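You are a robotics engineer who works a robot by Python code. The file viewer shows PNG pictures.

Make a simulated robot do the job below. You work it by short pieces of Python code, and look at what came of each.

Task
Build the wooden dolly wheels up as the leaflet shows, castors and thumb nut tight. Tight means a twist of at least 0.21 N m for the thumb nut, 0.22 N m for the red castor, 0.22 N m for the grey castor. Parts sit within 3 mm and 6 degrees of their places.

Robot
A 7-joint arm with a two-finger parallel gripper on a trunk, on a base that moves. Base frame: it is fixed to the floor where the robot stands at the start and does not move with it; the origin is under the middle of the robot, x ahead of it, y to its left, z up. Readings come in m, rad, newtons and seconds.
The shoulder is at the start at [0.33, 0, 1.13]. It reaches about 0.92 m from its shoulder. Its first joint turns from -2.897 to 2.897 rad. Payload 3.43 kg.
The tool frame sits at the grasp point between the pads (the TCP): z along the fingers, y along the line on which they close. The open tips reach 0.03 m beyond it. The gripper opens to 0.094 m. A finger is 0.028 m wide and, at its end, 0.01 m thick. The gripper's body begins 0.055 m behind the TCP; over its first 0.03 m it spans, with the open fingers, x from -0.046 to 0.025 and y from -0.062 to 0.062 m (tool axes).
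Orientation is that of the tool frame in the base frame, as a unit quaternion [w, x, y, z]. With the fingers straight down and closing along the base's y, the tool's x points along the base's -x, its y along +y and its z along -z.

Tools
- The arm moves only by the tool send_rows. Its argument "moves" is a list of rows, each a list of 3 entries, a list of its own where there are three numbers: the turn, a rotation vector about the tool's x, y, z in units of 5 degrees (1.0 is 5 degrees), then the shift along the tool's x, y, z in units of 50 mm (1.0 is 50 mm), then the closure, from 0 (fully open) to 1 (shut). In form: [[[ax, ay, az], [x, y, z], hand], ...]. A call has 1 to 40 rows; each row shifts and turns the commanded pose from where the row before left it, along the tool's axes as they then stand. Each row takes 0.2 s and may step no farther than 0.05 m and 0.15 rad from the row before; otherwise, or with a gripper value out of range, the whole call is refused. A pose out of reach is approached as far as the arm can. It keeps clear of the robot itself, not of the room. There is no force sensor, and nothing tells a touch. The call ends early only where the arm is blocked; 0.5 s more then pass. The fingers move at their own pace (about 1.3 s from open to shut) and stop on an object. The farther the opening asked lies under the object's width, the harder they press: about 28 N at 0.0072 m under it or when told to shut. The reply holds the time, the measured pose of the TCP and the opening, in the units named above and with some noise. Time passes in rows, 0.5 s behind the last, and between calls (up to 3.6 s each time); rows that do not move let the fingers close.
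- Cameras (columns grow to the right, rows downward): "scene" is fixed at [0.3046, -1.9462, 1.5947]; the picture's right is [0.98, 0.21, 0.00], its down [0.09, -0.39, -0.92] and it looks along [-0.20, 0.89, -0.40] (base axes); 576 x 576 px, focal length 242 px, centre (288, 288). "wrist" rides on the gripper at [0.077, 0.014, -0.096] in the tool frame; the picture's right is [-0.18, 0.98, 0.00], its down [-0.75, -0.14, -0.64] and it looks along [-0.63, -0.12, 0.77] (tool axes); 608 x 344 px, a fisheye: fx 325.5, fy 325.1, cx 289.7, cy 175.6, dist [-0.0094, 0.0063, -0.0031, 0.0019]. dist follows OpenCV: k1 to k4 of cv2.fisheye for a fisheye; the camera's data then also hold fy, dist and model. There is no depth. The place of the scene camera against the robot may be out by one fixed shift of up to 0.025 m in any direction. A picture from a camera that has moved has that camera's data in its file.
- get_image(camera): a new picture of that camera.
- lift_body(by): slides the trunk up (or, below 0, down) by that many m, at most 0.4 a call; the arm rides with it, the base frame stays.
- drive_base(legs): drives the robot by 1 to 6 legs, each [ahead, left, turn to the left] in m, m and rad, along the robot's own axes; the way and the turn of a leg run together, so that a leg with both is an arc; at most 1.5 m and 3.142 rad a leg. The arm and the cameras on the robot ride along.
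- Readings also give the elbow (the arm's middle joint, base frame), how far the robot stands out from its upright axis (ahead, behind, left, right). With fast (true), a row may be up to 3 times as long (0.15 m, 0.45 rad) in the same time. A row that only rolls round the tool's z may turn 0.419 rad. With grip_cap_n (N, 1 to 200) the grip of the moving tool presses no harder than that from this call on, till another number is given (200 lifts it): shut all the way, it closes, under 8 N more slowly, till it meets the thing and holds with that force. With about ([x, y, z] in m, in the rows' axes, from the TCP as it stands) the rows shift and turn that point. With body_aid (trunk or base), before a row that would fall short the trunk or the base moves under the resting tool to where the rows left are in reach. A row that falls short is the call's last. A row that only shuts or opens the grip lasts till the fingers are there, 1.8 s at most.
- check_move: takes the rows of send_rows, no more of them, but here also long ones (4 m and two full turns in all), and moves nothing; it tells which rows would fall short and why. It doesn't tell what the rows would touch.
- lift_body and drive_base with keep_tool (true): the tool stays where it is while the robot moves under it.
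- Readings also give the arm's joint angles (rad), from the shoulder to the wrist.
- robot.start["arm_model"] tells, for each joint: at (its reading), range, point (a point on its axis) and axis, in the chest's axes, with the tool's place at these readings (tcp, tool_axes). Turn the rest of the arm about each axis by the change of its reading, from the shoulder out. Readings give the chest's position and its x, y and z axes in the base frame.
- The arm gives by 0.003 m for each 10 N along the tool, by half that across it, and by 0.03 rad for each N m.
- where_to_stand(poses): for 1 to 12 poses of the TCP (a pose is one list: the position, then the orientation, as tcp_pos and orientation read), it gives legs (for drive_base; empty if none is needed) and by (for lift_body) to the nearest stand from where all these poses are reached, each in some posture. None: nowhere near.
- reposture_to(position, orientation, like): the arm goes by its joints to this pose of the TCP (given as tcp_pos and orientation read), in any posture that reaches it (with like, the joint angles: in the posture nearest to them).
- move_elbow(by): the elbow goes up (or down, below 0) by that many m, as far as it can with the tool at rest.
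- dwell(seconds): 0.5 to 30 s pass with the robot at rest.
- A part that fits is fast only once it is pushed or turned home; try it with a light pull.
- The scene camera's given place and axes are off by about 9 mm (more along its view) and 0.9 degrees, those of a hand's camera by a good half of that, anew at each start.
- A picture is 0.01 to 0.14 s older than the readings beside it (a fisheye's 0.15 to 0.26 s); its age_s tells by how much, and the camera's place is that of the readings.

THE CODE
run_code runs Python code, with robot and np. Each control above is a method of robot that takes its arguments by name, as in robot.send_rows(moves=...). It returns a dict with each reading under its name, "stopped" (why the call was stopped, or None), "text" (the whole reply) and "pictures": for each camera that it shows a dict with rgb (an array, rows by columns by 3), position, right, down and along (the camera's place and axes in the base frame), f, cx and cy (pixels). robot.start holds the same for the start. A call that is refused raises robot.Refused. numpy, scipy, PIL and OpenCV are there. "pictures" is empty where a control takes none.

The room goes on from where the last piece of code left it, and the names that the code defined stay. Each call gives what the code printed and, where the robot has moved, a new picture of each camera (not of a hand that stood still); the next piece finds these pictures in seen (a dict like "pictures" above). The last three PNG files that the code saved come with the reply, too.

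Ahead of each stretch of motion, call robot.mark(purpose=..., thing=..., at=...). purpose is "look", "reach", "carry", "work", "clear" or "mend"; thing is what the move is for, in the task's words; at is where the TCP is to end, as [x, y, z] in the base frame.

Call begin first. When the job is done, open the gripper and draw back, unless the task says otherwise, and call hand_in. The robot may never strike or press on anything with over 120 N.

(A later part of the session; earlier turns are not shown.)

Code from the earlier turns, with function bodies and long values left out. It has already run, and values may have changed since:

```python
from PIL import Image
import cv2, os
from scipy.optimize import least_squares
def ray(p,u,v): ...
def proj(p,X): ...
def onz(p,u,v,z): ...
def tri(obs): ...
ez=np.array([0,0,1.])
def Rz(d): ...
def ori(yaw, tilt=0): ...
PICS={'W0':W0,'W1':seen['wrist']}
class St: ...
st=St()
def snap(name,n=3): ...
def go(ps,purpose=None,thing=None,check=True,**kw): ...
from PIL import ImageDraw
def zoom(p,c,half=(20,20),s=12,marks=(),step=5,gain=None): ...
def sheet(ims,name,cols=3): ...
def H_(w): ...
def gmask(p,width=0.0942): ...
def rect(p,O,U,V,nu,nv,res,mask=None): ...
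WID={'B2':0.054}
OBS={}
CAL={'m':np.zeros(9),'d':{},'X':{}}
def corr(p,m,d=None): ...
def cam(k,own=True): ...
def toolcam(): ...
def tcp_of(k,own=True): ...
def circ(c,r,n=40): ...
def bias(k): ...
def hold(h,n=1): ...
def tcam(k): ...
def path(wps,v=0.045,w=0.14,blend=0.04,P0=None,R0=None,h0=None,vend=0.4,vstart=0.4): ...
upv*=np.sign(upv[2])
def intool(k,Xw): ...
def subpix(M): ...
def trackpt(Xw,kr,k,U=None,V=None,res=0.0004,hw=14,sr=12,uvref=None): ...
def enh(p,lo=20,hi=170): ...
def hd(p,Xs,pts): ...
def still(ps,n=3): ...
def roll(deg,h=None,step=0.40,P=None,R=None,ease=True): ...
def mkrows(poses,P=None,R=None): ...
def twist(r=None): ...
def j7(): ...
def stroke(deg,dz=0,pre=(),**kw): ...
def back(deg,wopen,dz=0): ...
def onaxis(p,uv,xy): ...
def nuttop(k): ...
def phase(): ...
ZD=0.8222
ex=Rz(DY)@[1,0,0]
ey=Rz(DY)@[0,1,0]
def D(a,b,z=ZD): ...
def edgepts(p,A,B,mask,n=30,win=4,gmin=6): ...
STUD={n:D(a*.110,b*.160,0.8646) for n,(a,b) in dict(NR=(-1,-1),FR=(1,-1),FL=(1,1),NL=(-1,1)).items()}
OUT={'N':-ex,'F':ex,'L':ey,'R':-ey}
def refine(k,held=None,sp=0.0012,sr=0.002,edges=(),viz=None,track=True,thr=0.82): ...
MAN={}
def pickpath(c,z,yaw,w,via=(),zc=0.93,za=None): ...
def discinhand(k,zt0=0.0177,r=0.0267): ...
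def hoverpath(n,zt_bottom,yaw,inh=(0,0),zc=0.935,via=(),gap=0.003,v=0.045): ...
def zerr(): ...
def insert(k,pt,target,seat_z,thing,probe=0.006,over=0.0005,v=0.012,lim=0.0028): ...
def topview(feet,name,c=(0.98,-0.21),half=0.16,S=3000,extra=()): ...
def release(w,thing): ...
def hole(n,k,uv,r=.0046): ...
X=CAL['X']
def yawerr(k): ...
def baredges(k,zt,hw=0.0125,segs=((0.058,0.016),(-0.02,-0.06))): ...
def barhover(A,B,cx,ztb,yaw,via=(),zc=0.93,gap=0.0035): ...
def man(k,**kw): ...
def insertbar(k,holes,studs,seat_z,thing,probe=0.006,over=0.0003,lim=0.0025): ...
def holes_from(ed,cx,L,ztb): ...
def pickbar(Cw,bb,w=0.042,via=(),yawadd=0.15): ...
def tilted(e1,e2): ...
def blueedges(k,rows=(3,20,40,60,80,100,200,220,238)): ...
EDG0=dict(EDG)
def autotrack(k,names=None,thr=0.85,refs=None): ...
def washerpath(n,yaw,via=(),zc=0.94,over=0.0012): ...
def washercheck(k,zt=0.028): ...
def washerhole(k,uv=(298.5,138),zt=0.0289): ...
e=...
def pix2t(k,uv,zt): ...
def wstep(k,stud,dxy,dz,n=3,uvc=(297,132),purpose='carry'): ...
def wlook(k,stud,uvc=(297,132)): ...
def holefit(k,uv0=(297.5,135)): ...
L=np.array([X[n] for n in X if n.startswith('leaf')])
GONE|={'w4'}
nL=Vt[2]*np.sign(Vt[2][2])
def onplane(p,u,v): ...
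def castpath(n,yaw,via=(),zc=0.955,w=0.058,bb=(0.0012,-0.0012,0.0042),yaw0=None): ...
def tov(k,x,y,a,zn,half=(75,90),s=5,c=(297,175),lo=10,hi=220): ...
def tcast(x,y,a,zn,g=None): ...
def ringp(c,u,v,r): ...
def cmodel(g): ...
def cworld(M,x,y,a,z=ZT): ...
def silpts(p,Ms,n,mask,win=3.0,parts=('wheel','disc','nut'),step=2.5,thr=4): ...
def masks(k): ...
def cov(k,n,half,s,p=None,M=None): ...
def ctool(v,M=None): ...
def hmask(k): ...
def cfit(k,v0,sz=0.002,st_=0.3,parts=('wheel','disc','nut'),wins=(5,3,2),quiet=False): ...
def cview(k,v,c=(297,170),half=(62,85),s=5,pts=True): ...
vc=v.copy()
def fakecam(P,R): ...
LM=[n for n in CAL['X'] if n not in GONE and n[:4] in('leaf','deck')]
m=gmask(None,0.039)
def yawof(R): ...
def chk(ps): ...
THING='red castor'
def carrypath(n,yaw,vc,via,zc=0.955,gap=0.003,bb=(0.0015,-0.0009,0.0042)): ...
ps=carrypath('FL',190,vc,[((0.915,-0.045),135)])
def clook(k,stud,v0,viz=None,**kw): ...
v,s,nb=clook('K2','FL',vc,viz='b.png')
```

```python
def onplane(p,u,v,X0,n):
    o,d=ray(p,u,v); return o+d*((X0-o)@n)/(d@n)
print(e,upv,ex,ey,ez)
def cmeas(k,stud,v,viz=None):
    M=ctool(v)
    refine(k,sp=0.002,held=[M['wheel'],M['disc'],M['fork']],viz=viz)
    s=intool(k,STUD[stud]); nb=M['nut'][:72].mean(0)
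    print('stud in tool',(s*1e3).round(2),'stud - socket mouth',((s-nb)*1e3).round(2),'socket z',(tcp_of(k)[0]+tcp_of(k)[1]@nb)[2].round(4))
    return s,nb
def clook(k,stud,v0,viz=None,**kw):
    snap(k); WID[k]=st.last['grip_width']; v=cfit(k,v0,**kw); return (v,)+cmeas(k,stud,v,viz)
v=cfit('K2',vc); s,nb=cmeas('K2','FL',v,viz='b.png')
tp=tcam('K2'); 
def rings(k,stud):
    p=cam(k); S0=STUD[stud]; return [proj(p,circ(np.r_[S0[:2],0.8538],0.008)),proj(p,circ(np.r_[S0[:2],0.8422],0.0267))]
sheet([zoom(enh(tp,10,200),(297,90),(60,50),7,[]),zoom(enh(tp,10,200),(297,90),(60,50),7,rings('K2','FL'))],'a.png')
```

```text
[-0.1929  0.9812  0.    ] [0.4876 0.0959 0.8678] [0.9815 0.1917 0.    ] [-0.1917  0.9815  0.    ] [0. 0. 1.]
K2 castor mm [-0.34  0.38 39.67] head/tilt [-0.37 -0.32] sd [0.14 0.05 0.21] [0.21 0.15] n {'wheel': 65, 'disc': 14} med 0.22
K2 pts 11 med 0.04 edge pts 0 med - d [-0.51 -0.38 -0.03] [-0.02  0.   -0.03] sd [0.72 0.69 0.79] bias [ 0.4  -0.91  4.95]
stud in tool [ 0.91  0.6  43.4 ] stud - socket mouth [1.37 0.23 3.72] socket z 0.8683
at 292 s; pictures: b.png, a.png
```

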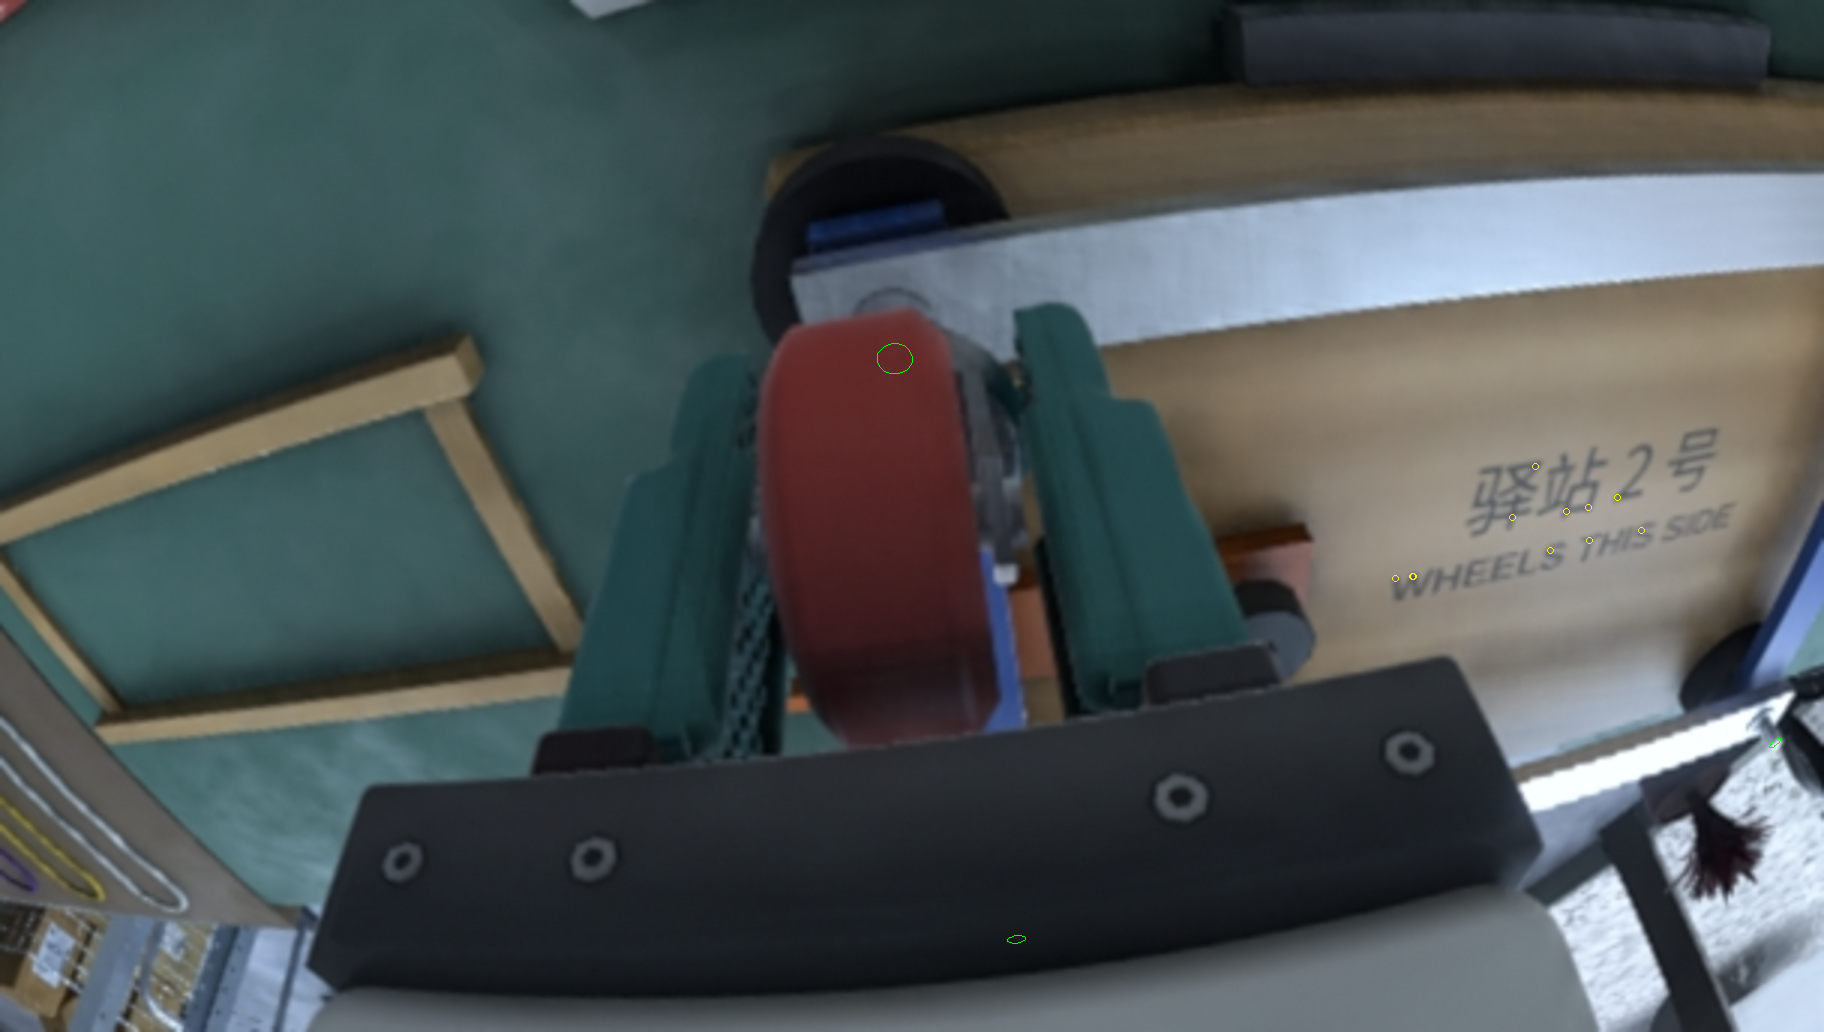

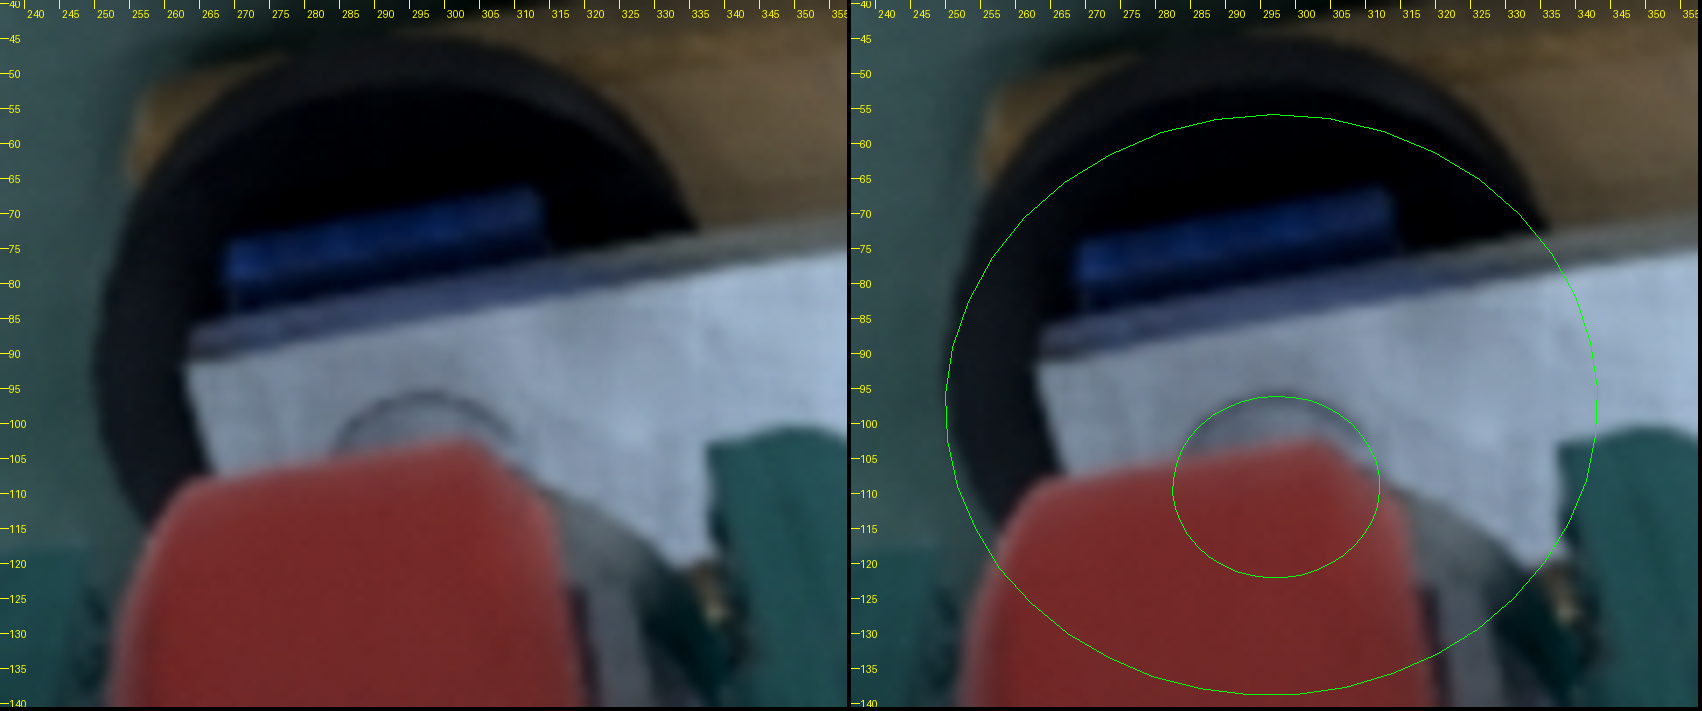

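```python
def lower(dxy,zs,n=2,purpose='carry'):
    P=st.P+st.R@np.r_[dxy,0]
    return go(still([(P+[0,0,-z],st.R,st.h) for z in zs],n),purpose,THING,check=False)
lower((0.0013,0.0),[0.001,0.0025,0.004,0.006,0.0077])
v,s,nb=clook('K3','FL',v)
```

```text
t 293.7 tcp [0.8428, 0.3411, 0.8987] err mm [-0.1 -1.5  3.4] deg [ 0.11  0.01 -0.36] grip 0.0389 q [-1.653, 0.716, 1.175, 1.382, -0.656, -1.679, -2.805] elbow [0.5346, 0.2181, 1.0985] chest [0.5207, -0.0378, 1.3689]
K3 castor mm [-0.41  0.36 39.74] head/tilt [-0.57 -0.38] sd [0.14 0.05 0.21] [0.2  0.14] n {'wheel': 66, 'disc': 14} med 0.18
K3 pts 8 med 0.04 edge pts 0 med - d [-0.71 -0.6   0.98] [-0.02  0.01 -0.03] sd [0.93 1.15 1.08] bias [ 0.66 -0.95  4.19]
stud in tool [-0.57  0.46 34.94] stud - socket mouth [-0.02  0.1  -4.8 ] socket z 0.8598
at 294 s; pictures: scene, wrist
```

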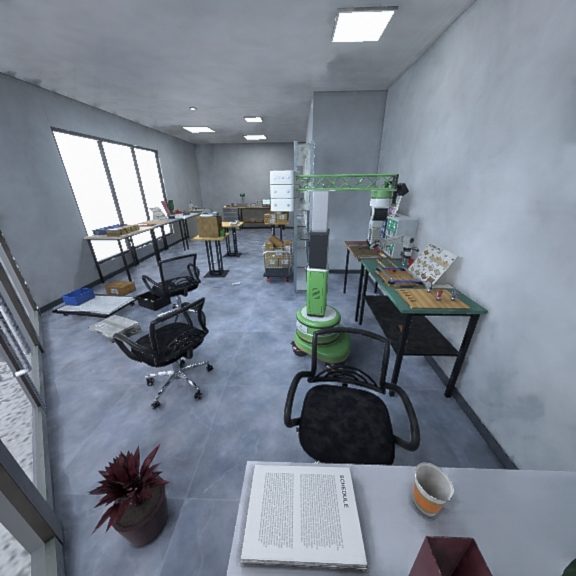

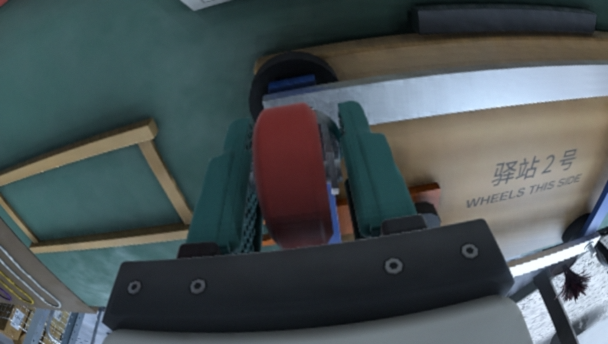

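```python
lower((0,0),[0.0012,0.0024,0.0034])
v,s,nb=clook('K4','FL',v)
```

```text
t 294.8 tcp [0.8436, 0.3424, 0.8974] err mm [ 0.7 -0.2  5.5] deg [-0.01  0.11 -0.36] grip 0.0389 q [-1.651, 0.714, 1.175, 1.379, -0.654, -1.677, -2.801] elbow [0.5349, 0.2186, 1.1005] chest [0.5206, -0.0379, 1.3689]
K4 castor mm [-0.58  0.4  39.55] head/tilt [-0.67 -0.33] sd [0.14 0.05 0.22] [0.2  0.14] n {'wheel': 63, 'disc': 14} med 0.25
K4 pts 8 med 0.03 edge pts 0 med - d [-1.16  0.45  0.28] [-0.01  0.01 -0.03] sd [0.93 1.14 1.06] bias [ 0.24 -1.42  5.74]
stud in tool [-0.06  0.05 33.08] stud - socket mouth [ 0.63 -0.35 -6.46] socket z 0.8581
at 295 s; pictures: scene, wrist
```

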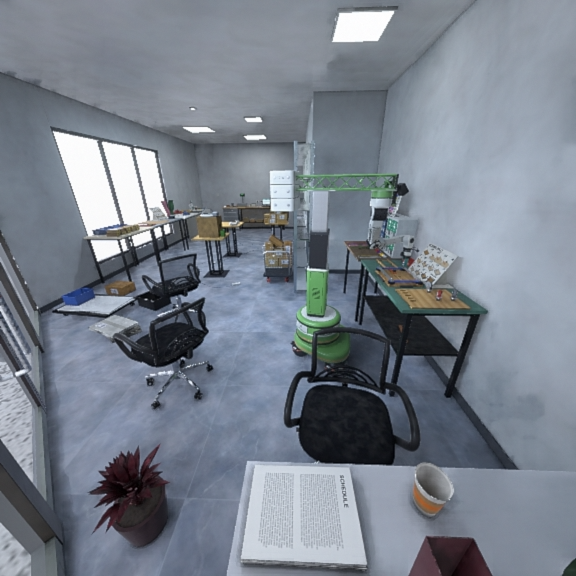

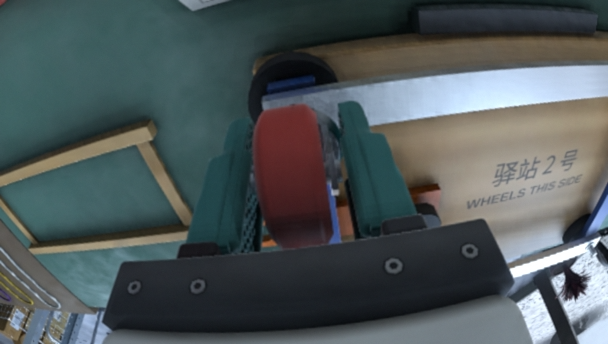

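```python
print(yawof(st.R))
TURN=0
r=stroke(347,dz=-0.0006); TURN+=347
r=go(hold(1.0,1),check=False)
v,s,nb=clook('K5','FL',v)
```

```text
-170.0
stroke 347 t 298.9 z 0.8956 err [ 0.5 -0.5  4.3] lag deg -0.63 grip 0.0389 j7 2.943 None
t 299.1 tcp [0.8434, 0.3421, 0.8956] err mm [ 0.5 -0.5  4.3] deg [-0.14  0.09 -0.63] grip 0.0389 q [-1.599, 1.26, 1.929, 1.3, -1.342, -1.157, 2.943] elbow [0.5457, 0.3102, 1.2413] chest [0.5213, -0.0382, 1.3675]
K5 castor mm [-0.5   0.37 39.45] head/tilt [-0.87 -0.32] sd [0.14 0.06 0.21] [0.2  0.13] n {'wheel': 60, 'disc': 14} med 0.21
K5 pts 0 med - edge pts 0 med - d [0. 0. 0.] [0. 0. 0.] sd [2. 2. 2.] bias [ 1.47 -2.46  3.93]
stud in tool [-0.89 -1.36 30.68] stud - socket mouth [-0.27 -1.73 -8.77] socket z 0.8558
at 299 s; pictures: scene, wrist
```

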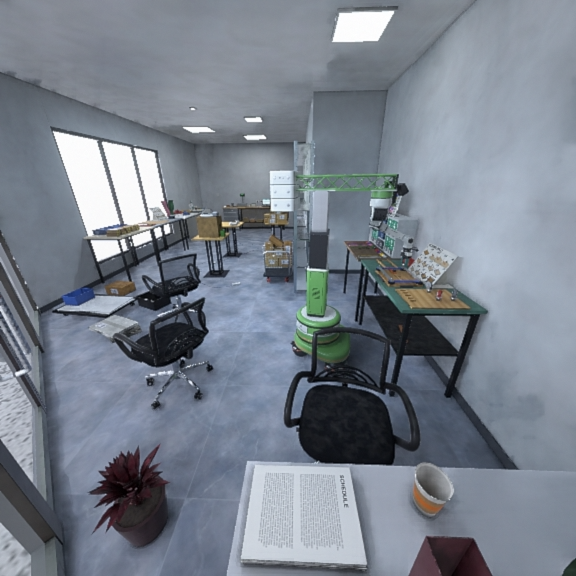

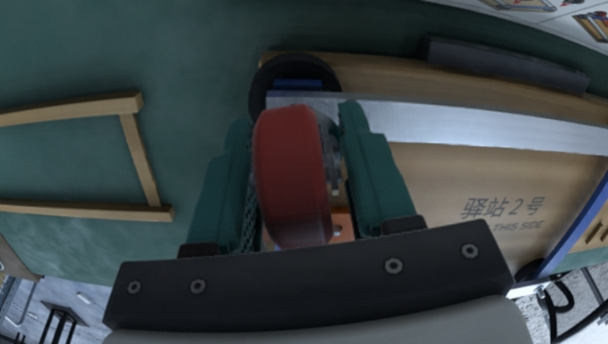

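```python
sheet([zoom(enh(cam('I2'),10,200),(470,45),(35,30),8,[]),zoom(enh(cam('K4'),10,200),(140,135),(35,30),8,[]),zoom(enh(cam('K5'),5,150),(130,105),(35,30),8,[])],'a.png')
sheet([zoom(enh(cam('I2'),10,255),(370,160),(35,30),8,[]),zoom(enh(cam('K4'),10,255),(200,28),(35,28),8,[]),zoom(enh(cam('K4'),5,120),(430,28),(35,28),8,[])],'b.png')
print(EDG0, OUT)
```

```text
{'F': (array([0.9278, 0.0112, 0.8222]), array([0.8588, 0.3645, 0.8222])), 'L': (array([0.6036, 0.3147, 0.8222]), array([0.8588, 0.3645, 0.8222])), 'R': (array([ 0.6726, -0.0387,  0.8222]), array([0.9278, 0.0112, 0.8222])), 'N': (array([ 0.6726, -0.0387,  0.8222]), array([0.6036, 0.3147, 0.8222]))} {'N': array([-0.9815, -0.1917, -0.    ]), 'F': array([0.9815, 0.1917, 0.    ]), 'L': array([-0.1917,  0.9815,  0.    ]), 'R': array([ 0.1917, -0.9815, -0.    ])}
at 299 s; pictures: a.png, b.png
```

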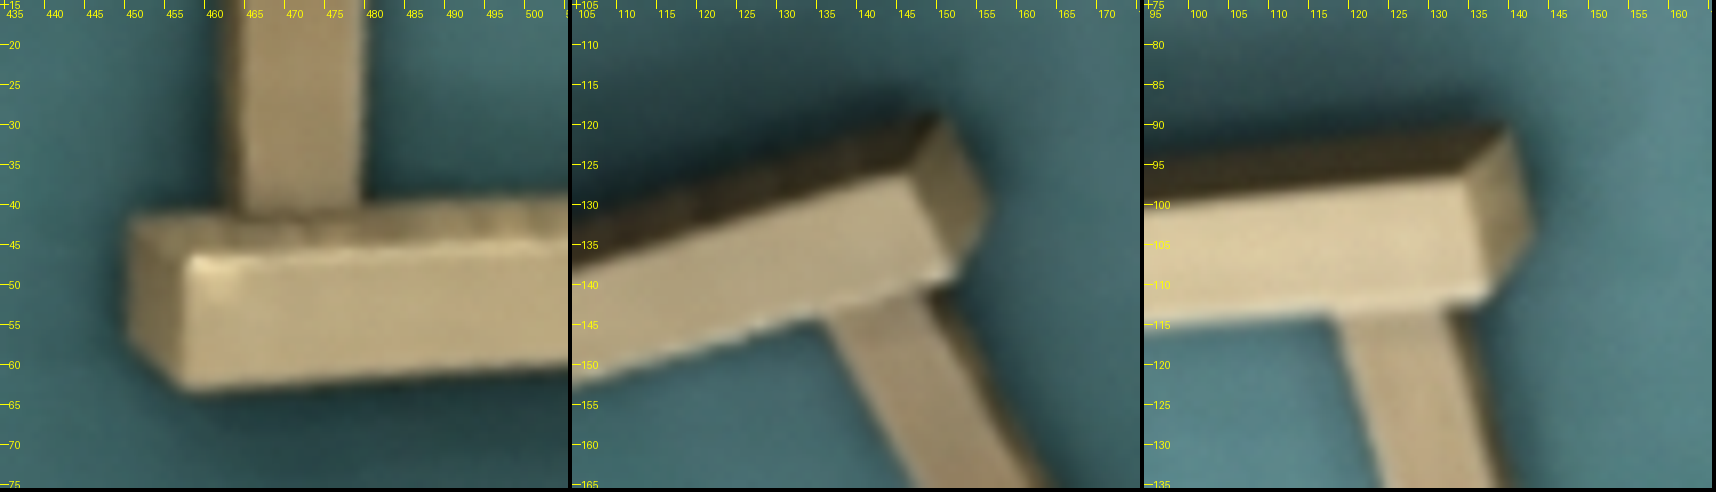

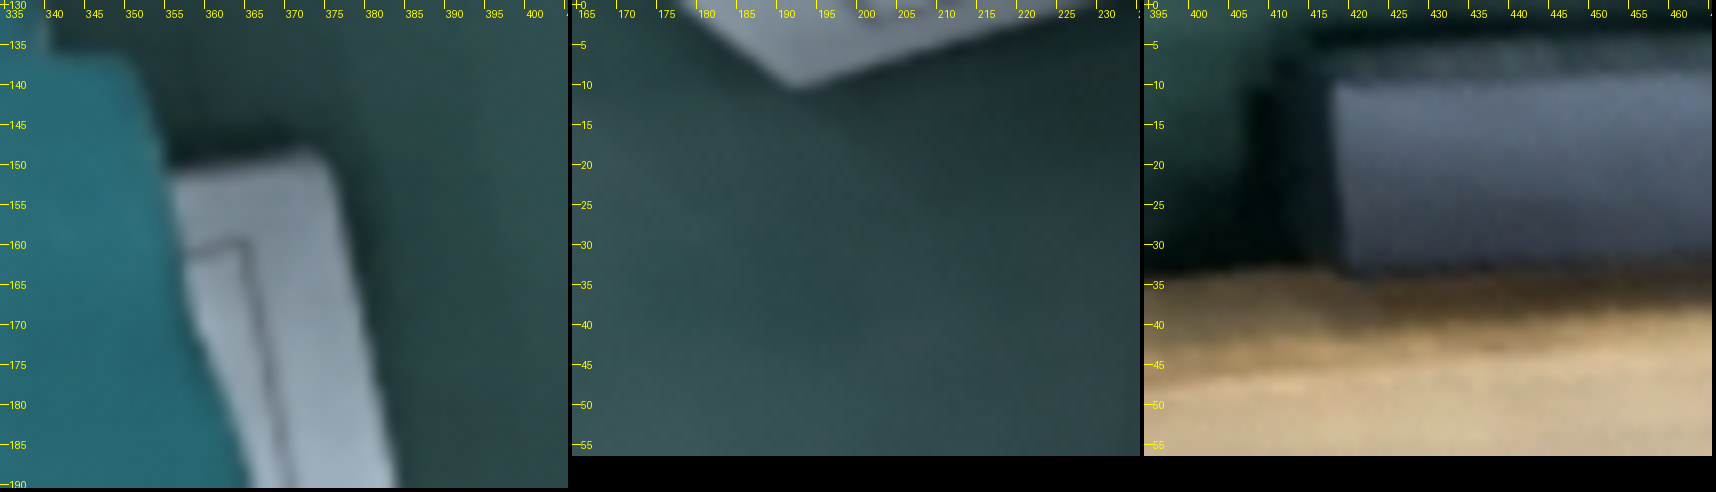

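```python
Xo,ro=tri([(cam('I2'),457.0,63.7),(cam('K4'),146.3,125.8)]); Xi,ri=tri([(cam('I2'),457.7,46.2),(cam('K4'),152.7,139.5)]); print(Xo,ro,Xi,ri)
Xc=onplane(cam('I2'),375.0,148.6,L.mean(0),nL); print(Xc,proj(cam('K4'),Xc))
def fmask(k):
    w=WID[k]; m=np.ones((344,608),np.uint8)
    cv2.fillPoly(m,[np.array([(95,344),(100,320),(118,258),(280,244),(400,228),(488,215),(518,282),(545,344)])],0)
    f=(w-0.039)/0.0189
    cv2.fillPoly(m,[(np.array([(174,262),(178,240),(206,155),(220,150),(226,116),(256,114),(268,160),(268,255)])+[-22*f,2*f]).astype(np.int32),(np.array([(335,98),(364,98),(372,128),(388,131),(414,212),(430,216),(432,236),(345,240)])+[23*f,-2*f]).astype(np.int32)],0)
    m[96:252,246:346]=0
    return m
def ptrack(Xw,kr,k,res=0.0006,hw=10,sr=8):
    pr,p=cam(kr),cam(k)
    T,ok=rect(pr,Xw-hw*res*(ex+ey),ex,ey,2*hw+1,2*hw+1,res,fmask(kr)); n=hw+sr
    S,ok2=rect(p,Xw-n*res*(ex+ey),ex,ey,2*n+1,2*n+1,res,fmask(k))
    if ok.min()==0 or ok2[sr-2:-sr+2,sr-2:-sr+2].min()==0: return None
    o=subpix(cv2.matchTemplate(S.astype(np.float32),T.astype(np.float32),cv2.TM_CCOEFF_NORMED))
    if o is None: return None
    d,mx,cond=o
    if mx<0.85 or cond>15: return None
    return proj(p,Xw+res*((d[0]-sr)*ex+(d[1]-sr)*ey))[0]
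def relpose(k,kr,pts,sp=0.002,sr=0.001,show=True):
    CAL['d'][k]=np.zeros(6); s6=np.r_[[sp]*3,[sr]*3]
    for it in range(2):
        ob=[(Xw,ptrack(Xw,kr,k)) for Xw in pts]; ob=[o for o in ob if o[1] is not None]
        Xs=np.array([o[0] for o in ob]); uv=np.array([o[1] for o in ob])
        f=lambda d:np.r_[((proj(corr(PICS[k],CAL['m'],d),Xs)-uv)/0.2).ravel(),d/s6]
        s=least_squares(f,CAL['d'][k],x_scale=s6,loss='soft_l1'); CAL['d'][k]=s.x
    sd=np.sqrt(np.diag(np.linalg.inv(s.jac.T@s.jac)))
    if show: print(k,'n',len(ob),'of',len(pts),'med',np.median(np.abs(s.fun[:-6])*.2).round(2),'sd',(sd[:3]*1e3).round(2),'rot',np.degrees(s.x[3:]).round(2),'tcp',tcp_of(k)[0].round(5),'bias',(bias(k)*1e3).round(2))
MAN['K4']={'ro':(Xo,np.array([146.3,125.8])),'ri':(Xi,np.array([152.7,139.5])),'lc':(Xc,np.array([191.8,11.0]))}
refine('K4',sp=0.002,held=[ctool(v)['wheel']])
p=cam('K4'); zr=(Xo[2]+Xi[2])/2
LOC={'FL':[onz(p,*uv,z) for uv,z in [((146,127),zr),((151,138),zr),((140,143),zr-0.002),((37,244),zr),((419,30),0.826),((419,12),0.826),((265,97),0.8522),((310,72),0.8462),((270,80),0.8462),((258,60),ZD)]]+[X[n] for n in LM if n.startswith('deck')]}
for k in ('K2','K3','K4','K5'): 
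    if k!='K4': relpose(k,'K4',LOC['FL'])
    print(k,'socket z',(tcp_of(k)[0][2]-0.0396).round(5),'stud in tool',(intool(k,STUD['FL'])*1e3).round(2))
```

```text
[0.8193 0.4459 0.8126] [array([0.1, 0. ]), array([ 0.1, -0. ])] [0.8073 0.4439 0.8123] [array([0.3, 0.1]), array([ 0.3, -0.1])]
[0.8945 0.4013 0.8051] [[193.2369  10.4591]]
K4 pts 11 med 0.08 edge pts 0 med - d [-1.06 -0.14  0.25] [ 0.07  0.02 -0.12] sd [0.23 0.36 0.3 ] bias [ 0.34 -2.    5.71]
K2 n 21 of 24 med 0.1 sd [0.16 0.11 0.16] rot [-0.04  0.25 -0.07] tcp [0.8421 0.341  0.9073] bias [ 0.51 -1.41  4.2 ]
K2 socket z 0.86765 stud in tool [ 1.07  0.11 42.64]
K3 n 21 of 24 med 0.05 sd [0.09 0.09 0.12] rot [ 0.04  0.03 -0.09] tcp [0.8435 0.341  0.8993] bias [ 0.56 -1.62  4.01]
K3 socket z 0.85975 stud in tool [-0.36 -0.14 34.75]
K4 socket z 0.85806 stud in tool [-0.06 -0.5  33.06]
K5 n 11 of 24 med 0.18 sd [0.13 0.14 0.17] rot [ 0.15 -0.09 -0.28] tcp [0.8432 0.3399 0.897 ] bias [ 0.32 -2.7   5.62]
K5 socket z 0.85736 stud in tool [ 0.18 -1.09 32.37]
at 299 s; pictures: none, as the robot has not moved
```

```python
r=back(360,0.088)
r=go(hold(st.h,1),check=False,show=False)
snap('K6'); WID['K6']=st.last['grip_width']
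v=cfit('K6',[0,0,0.039,0,0])
relpose('K6','K5',LOC['FL']); print('socket z',tcp_of('K6')[0][2]-v[2],'stud in tool',(intool('K6',STUD['FL'])*1e3).round(2))
sheet([cview('K6',v,s=5)],'a.png')
```

```text
back 360 t 304.1 z 0.8958 err [-1.1 -1.4  4.5] lag deg -0.27 grip 0.0881 j7 -3.0 None
K6 castor mm [-0.62  1.17 39.08] head/tilt [-1.02 -0.48] sd [0.17 0.05 0.22] [0.17 0.24] n {'wheel': 88, 'disc': 25} med 0.31
K6 n 8 of 24 med 0.09 sd [0.1  0.09 0.17] rot [-0.02 -0.01  0.04] tcp [0.8429 0.3405 0.896 ] bias [ 0.01 -2.12  4.63]
socket z 0.8568963898214002 stud in tool [ 0.11 -0.6  31.38]
at 304 s; pictures: scene, wrist, a.png
```

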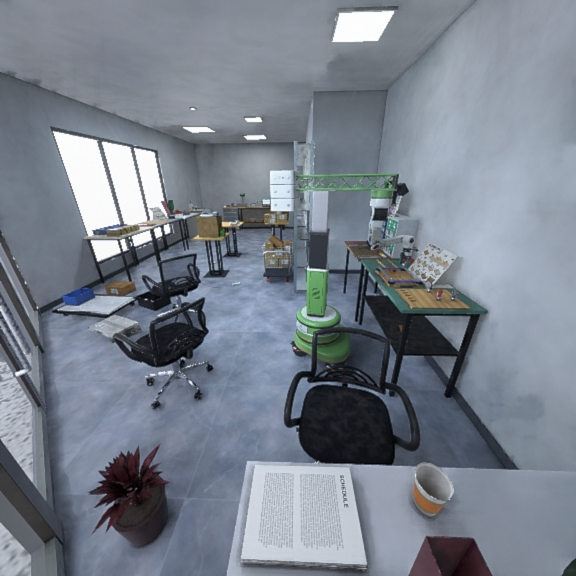

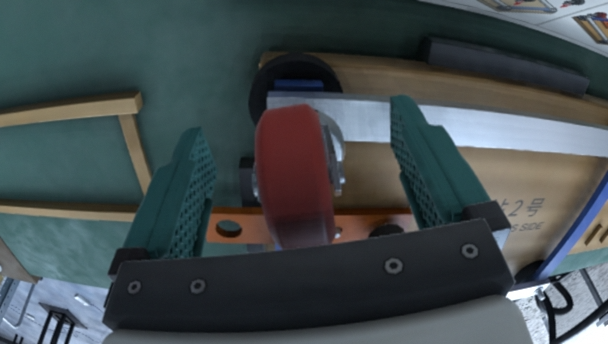

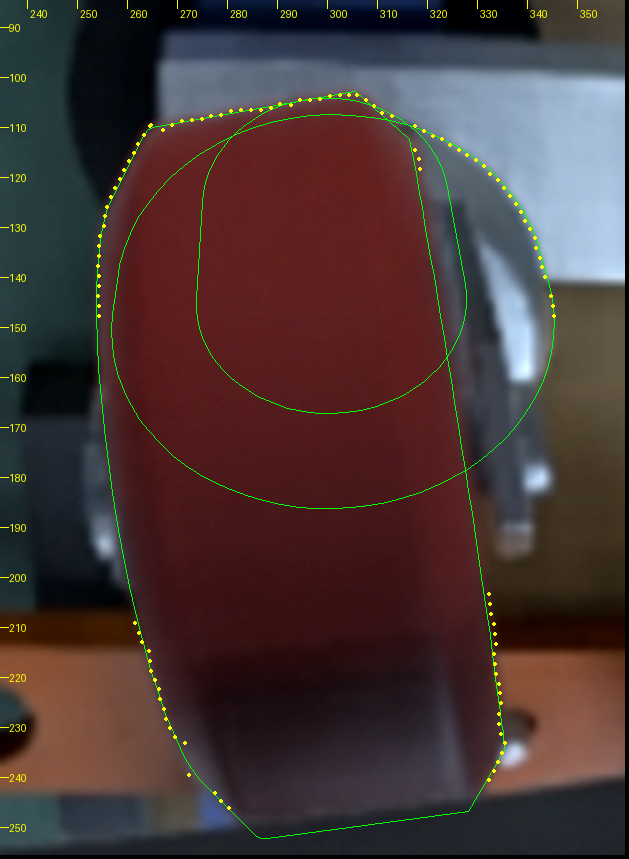

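```python
def regrip(v,dz,gain=0.8,dh=0):
    P=st.P+st.R@np.r_[gain*(v[0]+0.0002),gain*(v[1]-0.00035),0]; R=st.R@Rz(dh)
    return [(P,R,H_(0.07)),(P,R,1.0),(P+[0,0,dz],R,1.0)]
def gstroke(v,deg,dz,**kw):
    pre=regrip(v,dz); P,R,_=pre[-1]; ps=pre+roll(deg,h=1.0,P=P,R=R)+[(P,R@Rz(deg),1.0)]
    r=go(ps,'work',THING,show=False,**kw); print('stroke',round(deg),'t',r['clock'],'z',r['tcp_pos'][2],'err',((np.array(r['tcp_pos'])-st.P)*1e3).round(1),'lag deg',round(twist(),2),'grip',r['grip_width'],'j7',j7(),r['stopped']); return r
r=gstroke(v,360,-0.0012); TURN+=360
def cstate(k,kr,stud,v0=None):
    snap(k); WID[k]=st.last['grip_width']; v=cfit(k,[0,0,0.039,0,0] if v0 is None else v0)
    relpose(k,kr,LOC[stud]); print('TURN',TURN,'socket z',round(tcp_of(k)[0][2]-v[2],5),'stud in tool',(intool(k,STUD[stud])*1e3).round(2)); return v
v=cstate('K7','K5','FL')
```

```text
stroke 360 t 310.0 z 0.894 err [-0.3 -1.2  3.9] lag deg -0.27 grip 0.0389 j7 2.943 None
K7 castor mm [-0.06  0.41 38.97] head/tilt [-0.84 -0.06] sd [0.14 0.05 0.22] [0.21 0.14] n {'wheel': 61, 'disc': 14} med 0.25
K7 n 11 of 24 med 0.09 sd [0.09 0.09 0.13] rot [ 0.06 -0.03  0.05] tcp [0.8428 0.3397 0.8948] bias [ 0.02 -2.13  4.7 ]
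TURN 707 socket z 0.85587 stud in tool [ 0.54 -1.16 30.25]
at 310 s; pictures: scene, wrist
```

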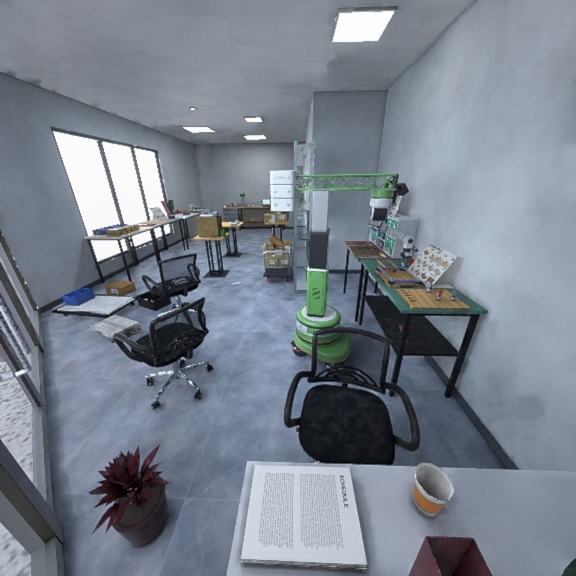

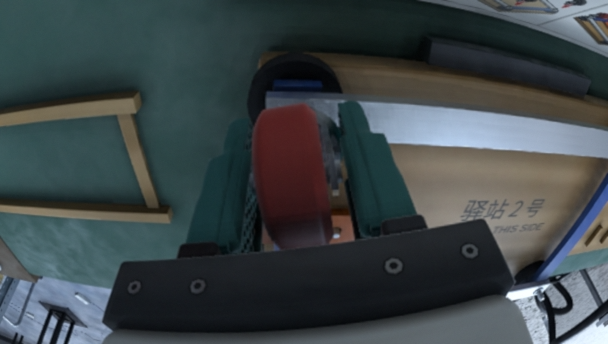

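```python
def bk(deg=360,w=0.088):
    h=H_(w); ps=hold(h)+roll(-deg,h=h); ps+=[ps[-1]]
    r=go(ps,'work',THING,show=False); print('back',deg,'t',r['clock'],'err',((np.array(r['tcp_pos'])-st.P)*1e3).round(1),'lag',round(twist(),2),'grip',r['grip_width'],'j7',j7(),r['stopped']); return r
bk()
v=cstate('K8','K6','FL')
assert abs(v[0])<0.002 and abs(v[1])<0.002 and abs(v[3])<5
r=gstroke(v,192,-0.0008); TURN+=192
v,s,nb=clook('K9','FL',v)
```

```text
back 360 t 315.1 err [ 0.1 -1.5  3.8] lag -0.4 grip 0.0877 j7 -3.009 None
K8 castor mm [-1.02  0.67 39.68] head/tilt [-0.89 -0.5 ] sd [0.17 0.06 0.23] [0.17 0.24] n {'wheel': 89, 'disc': 26} med 0.33
K8 n 10 of 24 med 0.12 sd [0.09 0.08 0.13] rot [-0.    0.01 -0.02] tcp [0.8434 0.3401 0.8953] bias [ 0.53 -1.75  5.13]
TURN 707 socket z 0.85559 stud in tool [-0.1  -1.14 30.67]
stroke 192 t 319.2 z 0.8935 err [-0.3 -1.   4.2] lag deg -0.45 grip 0.0393 j7 0.084 None
K9 castor mm [ 1.38  0.45 38.25] head/tilt [ 0.26 -0.69] sd [0.18 0.07 0.22] [0.25 0.25] n {'wheel': 63, 'disc': 10} med 0.33
K9 pts 0 med - edge pts 0 med - d [0. 0. 0.] [0. 0. 0.] sd [2. 2. 2.] bias [1.7  0.7  3.12]
stud in tool [ 1.26 -0.89 27.86] stud - socket mouth [  0.14  -1.33 -10.39] socket z 0.8542
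at 319 s; pictures: scene, wrist
```

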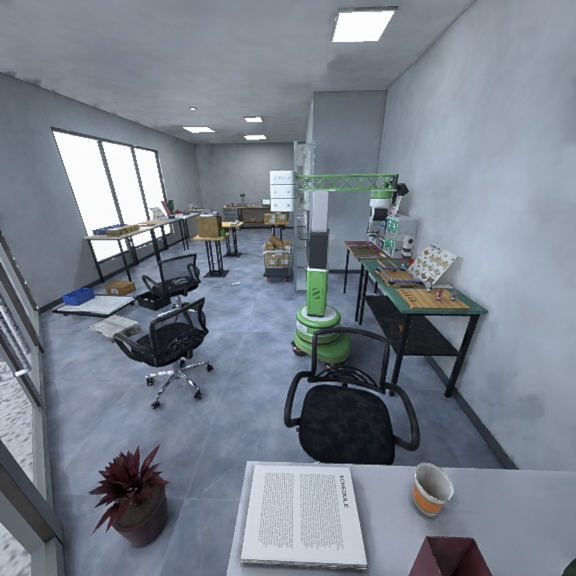

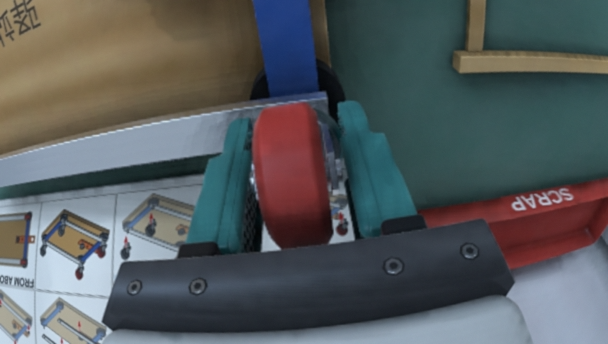

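```python
print(len([n for n in CAL['X'] if n.startswith('leaf')]), WID['K9'])
got=autotrack('K9',['leaf','deck'],thr=0.7); print(got)
p=cam('K9'); 
n='leaf5' if 'leaf5' in X else LM[0]
vis=[n for n in LM if 5<proj(p,X[n])[0][0]<190 and 5<proj(p,X[n])[0][1]<335]; print(len(vis))
for n in vis[:8]:
    vv=lambda q:(X[n]-q['position'])/np.linalg.norm(X[n]-q['position'])
    kr=max(OBS[n],key=lambda kr:vv(PICS[kr])@vv(p)); print(n,kr,proj(p,X[n])[0].round(1),trackpt(X[n],kr,'K9',e,upv,0.001,14,8,OBS[n][kr]))
v=cfit('K9',v)
sheet([zoom(enh(tcam('K9'),10,200),(297,170),(62,85),5,[],step=10),cview('K9',v,s=5)],'a.png')
```

```text
71 0.0393
[]
32
leaf7 B2 [ 51.8 261.4] None
leaf8 D5 [112.7 240.1] None
leaf9 D5 [156.4 237.7] None
leaf10 D5 [132.9 249.4] None
leaf11 D5 [ 71.1 221. ] None
leaf12 D5 [ 88.4 250.8] None
leaf13 B2 [ 45.7 240.5] None
leaf14 D5 [ 88.1 282.9] None
K9 castor mm [ 1.45  0.48 38.11] head/tilt [-0.19 -0.81] sd [0.16 0.05 0.2 ] [0.24 0.19] n {'wheel': 62, 'disc': 11} med 0.33
at 319 s; pictures: a.png
```

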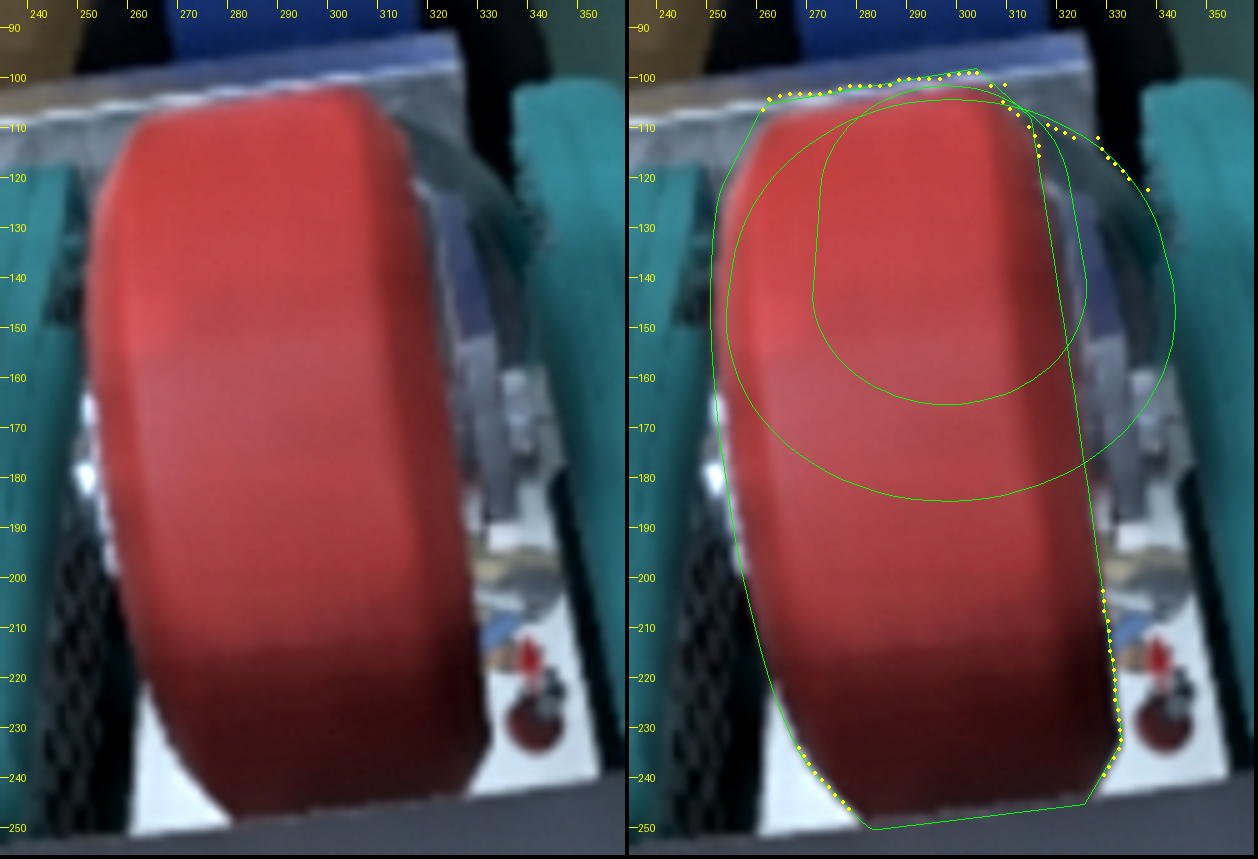

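```python
def ptrack(Xw,kr,k,res=0.0006,hw=10,sr=8):
    pr,p=cam(kr),cam(k); U,V=ex,ey
    if abs((Xw-LC)@nL)<0.002 and Xw[2]>0.81: U,V=e,upv; res=0.0008
    T,ok=rect(pr,Xw-hw*res*(U+V),U,V,2*hw+1,2*hw+1,res,fmask(kr)); n=hw+sr
    S,ok2=rect(p,Xw-n*res*(U+V),U,V,2*n+1,2*n+1,res,fmask(k))
    if ok.min()==0 or ok2[sr-2:-sr+2,sr-2:-sr+2].min()==0: return None
    o=subpix(cv2.matchTemplate(S.astype(np.float32),T.astype(np.float32),cv2.TM_CCOEFF_NORMED))
    if o is None: return None
    d,mx,cond=o
    if mx<0.85 or cond>15: return None
    return proj(p,Xw+res*((d[0]-sr)*U+(d[1]-sr)*V))[0]
LC=L.mean(0)
print(trackpt(X['leaf7'],'I4','K9',e,upv,0.001,14,8), ptrack(X['leaf7'],'I4','K9'))
im=Image.new('RGB',(1216,344)); im.paste(Image.fromarray(PICS['K9']['rgb']),(0,0)); im.paste(Image.fromarray(PICS['I2']['rgb']),(608,0))
d=ImageDraw.Draw(im)
for i,k in enumerate(('K9','I2')):
    for n in LM:
        u=proj(cam(k),X[n])[0]+[608*i,0]; d.ellipse([u[0]-1,u[1]-1,u[0]+1,u[1]+1],fill='lime')
im.resize((1824,516)).save('a.png'); print(PICS['K9'].get('age_s'),yawof(tcp_of('K9')[1]),yawof(st.R))
```

```text
None None
0.213 10.60631121105691 11.000000000000004
at 319 s; pictures: a.png
```

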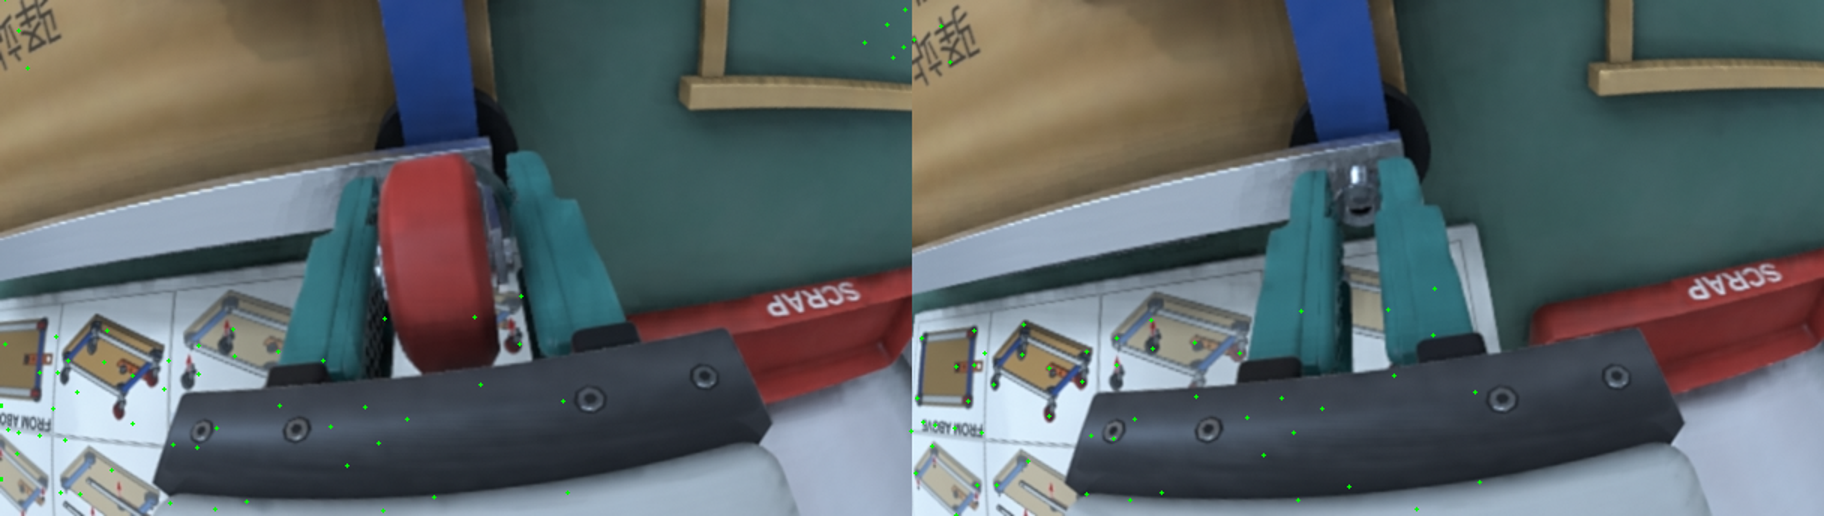

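```python
def relpose(k,kr,pts,sp=0.002,sr=0.001,show=True,yaws=(0,)):
    s6=np.r_[[sp]*3,sr,sr,sr*2 if len(yaws)==1 else 0.1]; best=None
    for y in yaws:
        CAL['d'][k]=np.r_[0,0,0,0,0,np.radians(y)]; n=sum(ptrack(Xw,kr,k) is not None for Xw in pts) if len(yaws)>1 else 0
        if best is None or n>best[0]: best=(n,y)
    CAL['d'][k]=np.r_[0,0,0,0,0,np.radians(best[1])]
    for it in range(3):
        ob=[(Xw,ptrack(Xw,kr,k)) for Xw in pts]; ob=[o for o in ob if o[1] is not None]
        if len(ob)<3: print(k,'too few points',len(ob)); return
        Xs=np.array([o[0] for o in ob]); uv=np.array([o[1] for o in ob])
        f=lambda d:np.r_[((proj(corr(PICS[k],CAL['m'],d),Xs)-uv)/0.2).ravel(),d/s6]
        s=least_squares(f,CAL['d'][k],x_scale=np.r_[[.001]*6],loss='soft_l1'); CAL['d'][k]=s.x
    sd=np.sqrt(np.diag(np.linalg.inv(s.jac.T@s.jac)))
    if show: print(k,'n',len(ob),'of',len(pts),'med',np.median(np.abs(s.fun[:-6])*.2).round(2),'sd',(sd[:3]*1e3).round(2),'rot',np.degrees(s.x[3:]).round(2),'tcp',tcp_of(k)[0].round(5),'bias',(bias(k)*1e3).round(2))
p=cam('I2')
ptsI=[X[n] for n in LM if 8<proj(p,X[n])[0][0]<230 and 8<proj(p,X[n])[0][1]<336]+[Xo,Xi]+[onz(p,*uv,z) for uv,z in [((472,41),zr-0.002),((325,88),0.8522),((270,96),0.8462),((530,192),0.83),((555,188),0.83)]][:3]
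relpose('K9','I2',ptsI,yaws=(0,1.5,3,4.5,6))
_sil=silpts
def cfit(k,v0,sz=0.002,st_=0.3,parts=('wheel','disc','nut'),wins=(4,2.5,1.5),quiet=False,red=None):
    tp=tcam(k); v=np.array(v0,float); sc=np.array([0.003,0.003,sz,15,st_]); red=THING.startswith('red') if red is None else red
    a=tp['rgb'].astype(float); rd=np.clip((a[...,0]-a[...,1])/(a.sum(2)+20)*400,0,100); tr_=dict(tp,rgb=np.dstack([rd]*3))
    for win in wins:
        ob=silpts(tp,{'c':ctool(v)},'c',hmask(k),win=win,step=2,parts=parts)
        if red and win>2: ob.update(silpts(tr_,{'c':ctool(v)},'c',hmask(k),win=win,step=2,parts=('wheel',)))
        f=lambda x:np.concatenate([hd(tp,ctool(x)[q],pts)/0.7 for q,pts in ob.items()]+[(x-v0)/sc*2])
        s=least_squares(f,v,loss='soft_l1',x_scale=sc); v=s.x
    sd=np.sqrt(np.diag(np.linalg.inv(s.jac.T@s.jac)))
    if not quiet: print(k,'castor mm',(v[:3]*1e3).round(2),'head/tilt',v[3:].round(2),'sd',(sd[:3]*1e3).round(2),sd[3:].round(2),'n',{q:len(p) for q,p in ob.items()},'med',np.median(np.abs(s.fun[:-5])*0.7).round(2))
    cfit.ob=ob; return v
v=cfit('K9',[0,0.0004,0.0395,0,0]); print('socket z',tcp_of('K9')[0][2]-v[2], intool('K9',STUD['FL']))
for k in ('K1','K4','K5','K6','K7','K8'): cfit(k,[0,0.0004,0.0395,0,0])
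```

```text
K9 n 24 of 40 med 0.04 sd [0.11 0.11 0.1 ] rot [0.01 0.06 2.99] tcp [0.8436 0.3409 0.8937] bias [ 1.24 -0.43  4.36]
K9 castor mm [ 0.47  0.43 39.14] head/tilt [-0.   -0.07] sd [0.16 0.06 0.28] [0.17 0.15] n {'wheel': 59, 'disc': 11} med 0.19
socket z 0.8545607201776722 [0.0006 0.0002 0.0291]
K1 castor mm [-0.52  0.41 40.03] head/tilt [-0.05 -0.14] sd [0.2  0.05 0.29] [0.2  0.19] n {'wheel': 49, 'disc': 9} med 0.23
K4 castor mm [-0.5   0.33 39.77] head/tilt [-0.66  0.01] sd [0.15 0.05 0.26] [0.2  0.13] n {'wheel': 58, 'disc': 15} med 0.16
K5 castor mm [ 0.04  0.31 38.77] head/tilt [-0.61 -0.  ] sd [0.42 0.06 0.84] [0.21 0.13] n {'wheel': 50, 'disc': 16} med 0.2
K6 castor mm [-0.48  1.09 39.  ] head/tilt [-0.77 -0.36] sd [0.17 0.06 0.23] [0.18 0.24] n {'wheel': 80, 'disc': 25} med 0.31
K7 castor mm [-0.15  0.4  39.23] head/tilt [-0.64 -0.05] sd [0.2  0.06 0.35] [0.19 0.14] n {'wheel': 54, 'disc': 15} med 0.27
K8 castor mm [-0.71  0.51 39.43] head/tilt [-0.4  -0.23] sd [0.17 0.06 0.23] [0.19 0.21] n {'wheel': 78, 'disc': 25} med 0.3
at 319 s; pictures: none, as the robot has not moved
```

```python
def tstep(deg,k='tmp',pic=True):
    global TURN,v
    n=int(np.ceil(abs(deg)/23.9)); ps=[(st.P.copy(),st.R@Rz(deg*(i+1)/n),1.0) for i in range(n)]
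    t0=st.last['clock']; r=go(ps,'work',THING,check=False,show=False); TURN+=deg
    snap(k,1); WID[k]=r['grip_width']; v=cfit(k,v,quiet=True)
    print('TURN',TURN,'dt',round(r['clock']-t0,1),'lag',round(twist(),2),'head',v[3].round(2),'xyz',(v[:3]*1e3).round(1),'zerr',round(zerr()*1e3,1),'grip',r['grip_width'],'j7',j7(),r['stopped'])
    return twist(),v[3]
h0=v[3]
for i in range(7):
    lag,hd_=tstep(23.9 if i<6 else 168-6*23.9-0.8)
    if lag>0.25 or hd_<h0-2.0: print('seated?'); break
```

```text
TURN 922.9 dt 0.6 lag -0.31 head -0.29 xyz [ 0.3  0.4 39.3] zerr 4.3 grip 0.0393 j7 0.482 None
TURN 946.8 dt 0.6 lag -0.4 head -0.27 xyz [ 0.2  0.3 39.5] zerr 4.3 grip 0.0393 j7 0.883 None
TURN 970.6999999999999 dt 0.6 lag -0.48 head -0.27 xyz [ 0.1  0.4 39.8] zerr 4.2 grip 0.0393 j7 1.292 None
TURN 994.5999999999999 dt 0.6 lag -0.29 head -0.44 xyz [-0.1  0.5 40.2] zerr 4.1 grip 0.0393 j7 1.696 None
TURN 1018.4999999999999 dt 0.6 lag -0.62 head -0.56 xyz [ 0.3  0.5 39.4] zerr 4.0 grip 0.0393 j7 2.1 None
TURN 1042.3999999999999 dt 0.6 lag -0.31 head -0.39 xyz [ 0.5  0.5 39.1] zerr 3.9 grip 0.0393 j7 2.515 None
TURN 1066.1999999999998 dt 0.6 lag -0.37 head -0.32 xyz [ 0.1  0.5 39.3] zerr 3.9 grip 0.0393 j7 2.929 None
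at 323 s; pictures: scene, wrist
```

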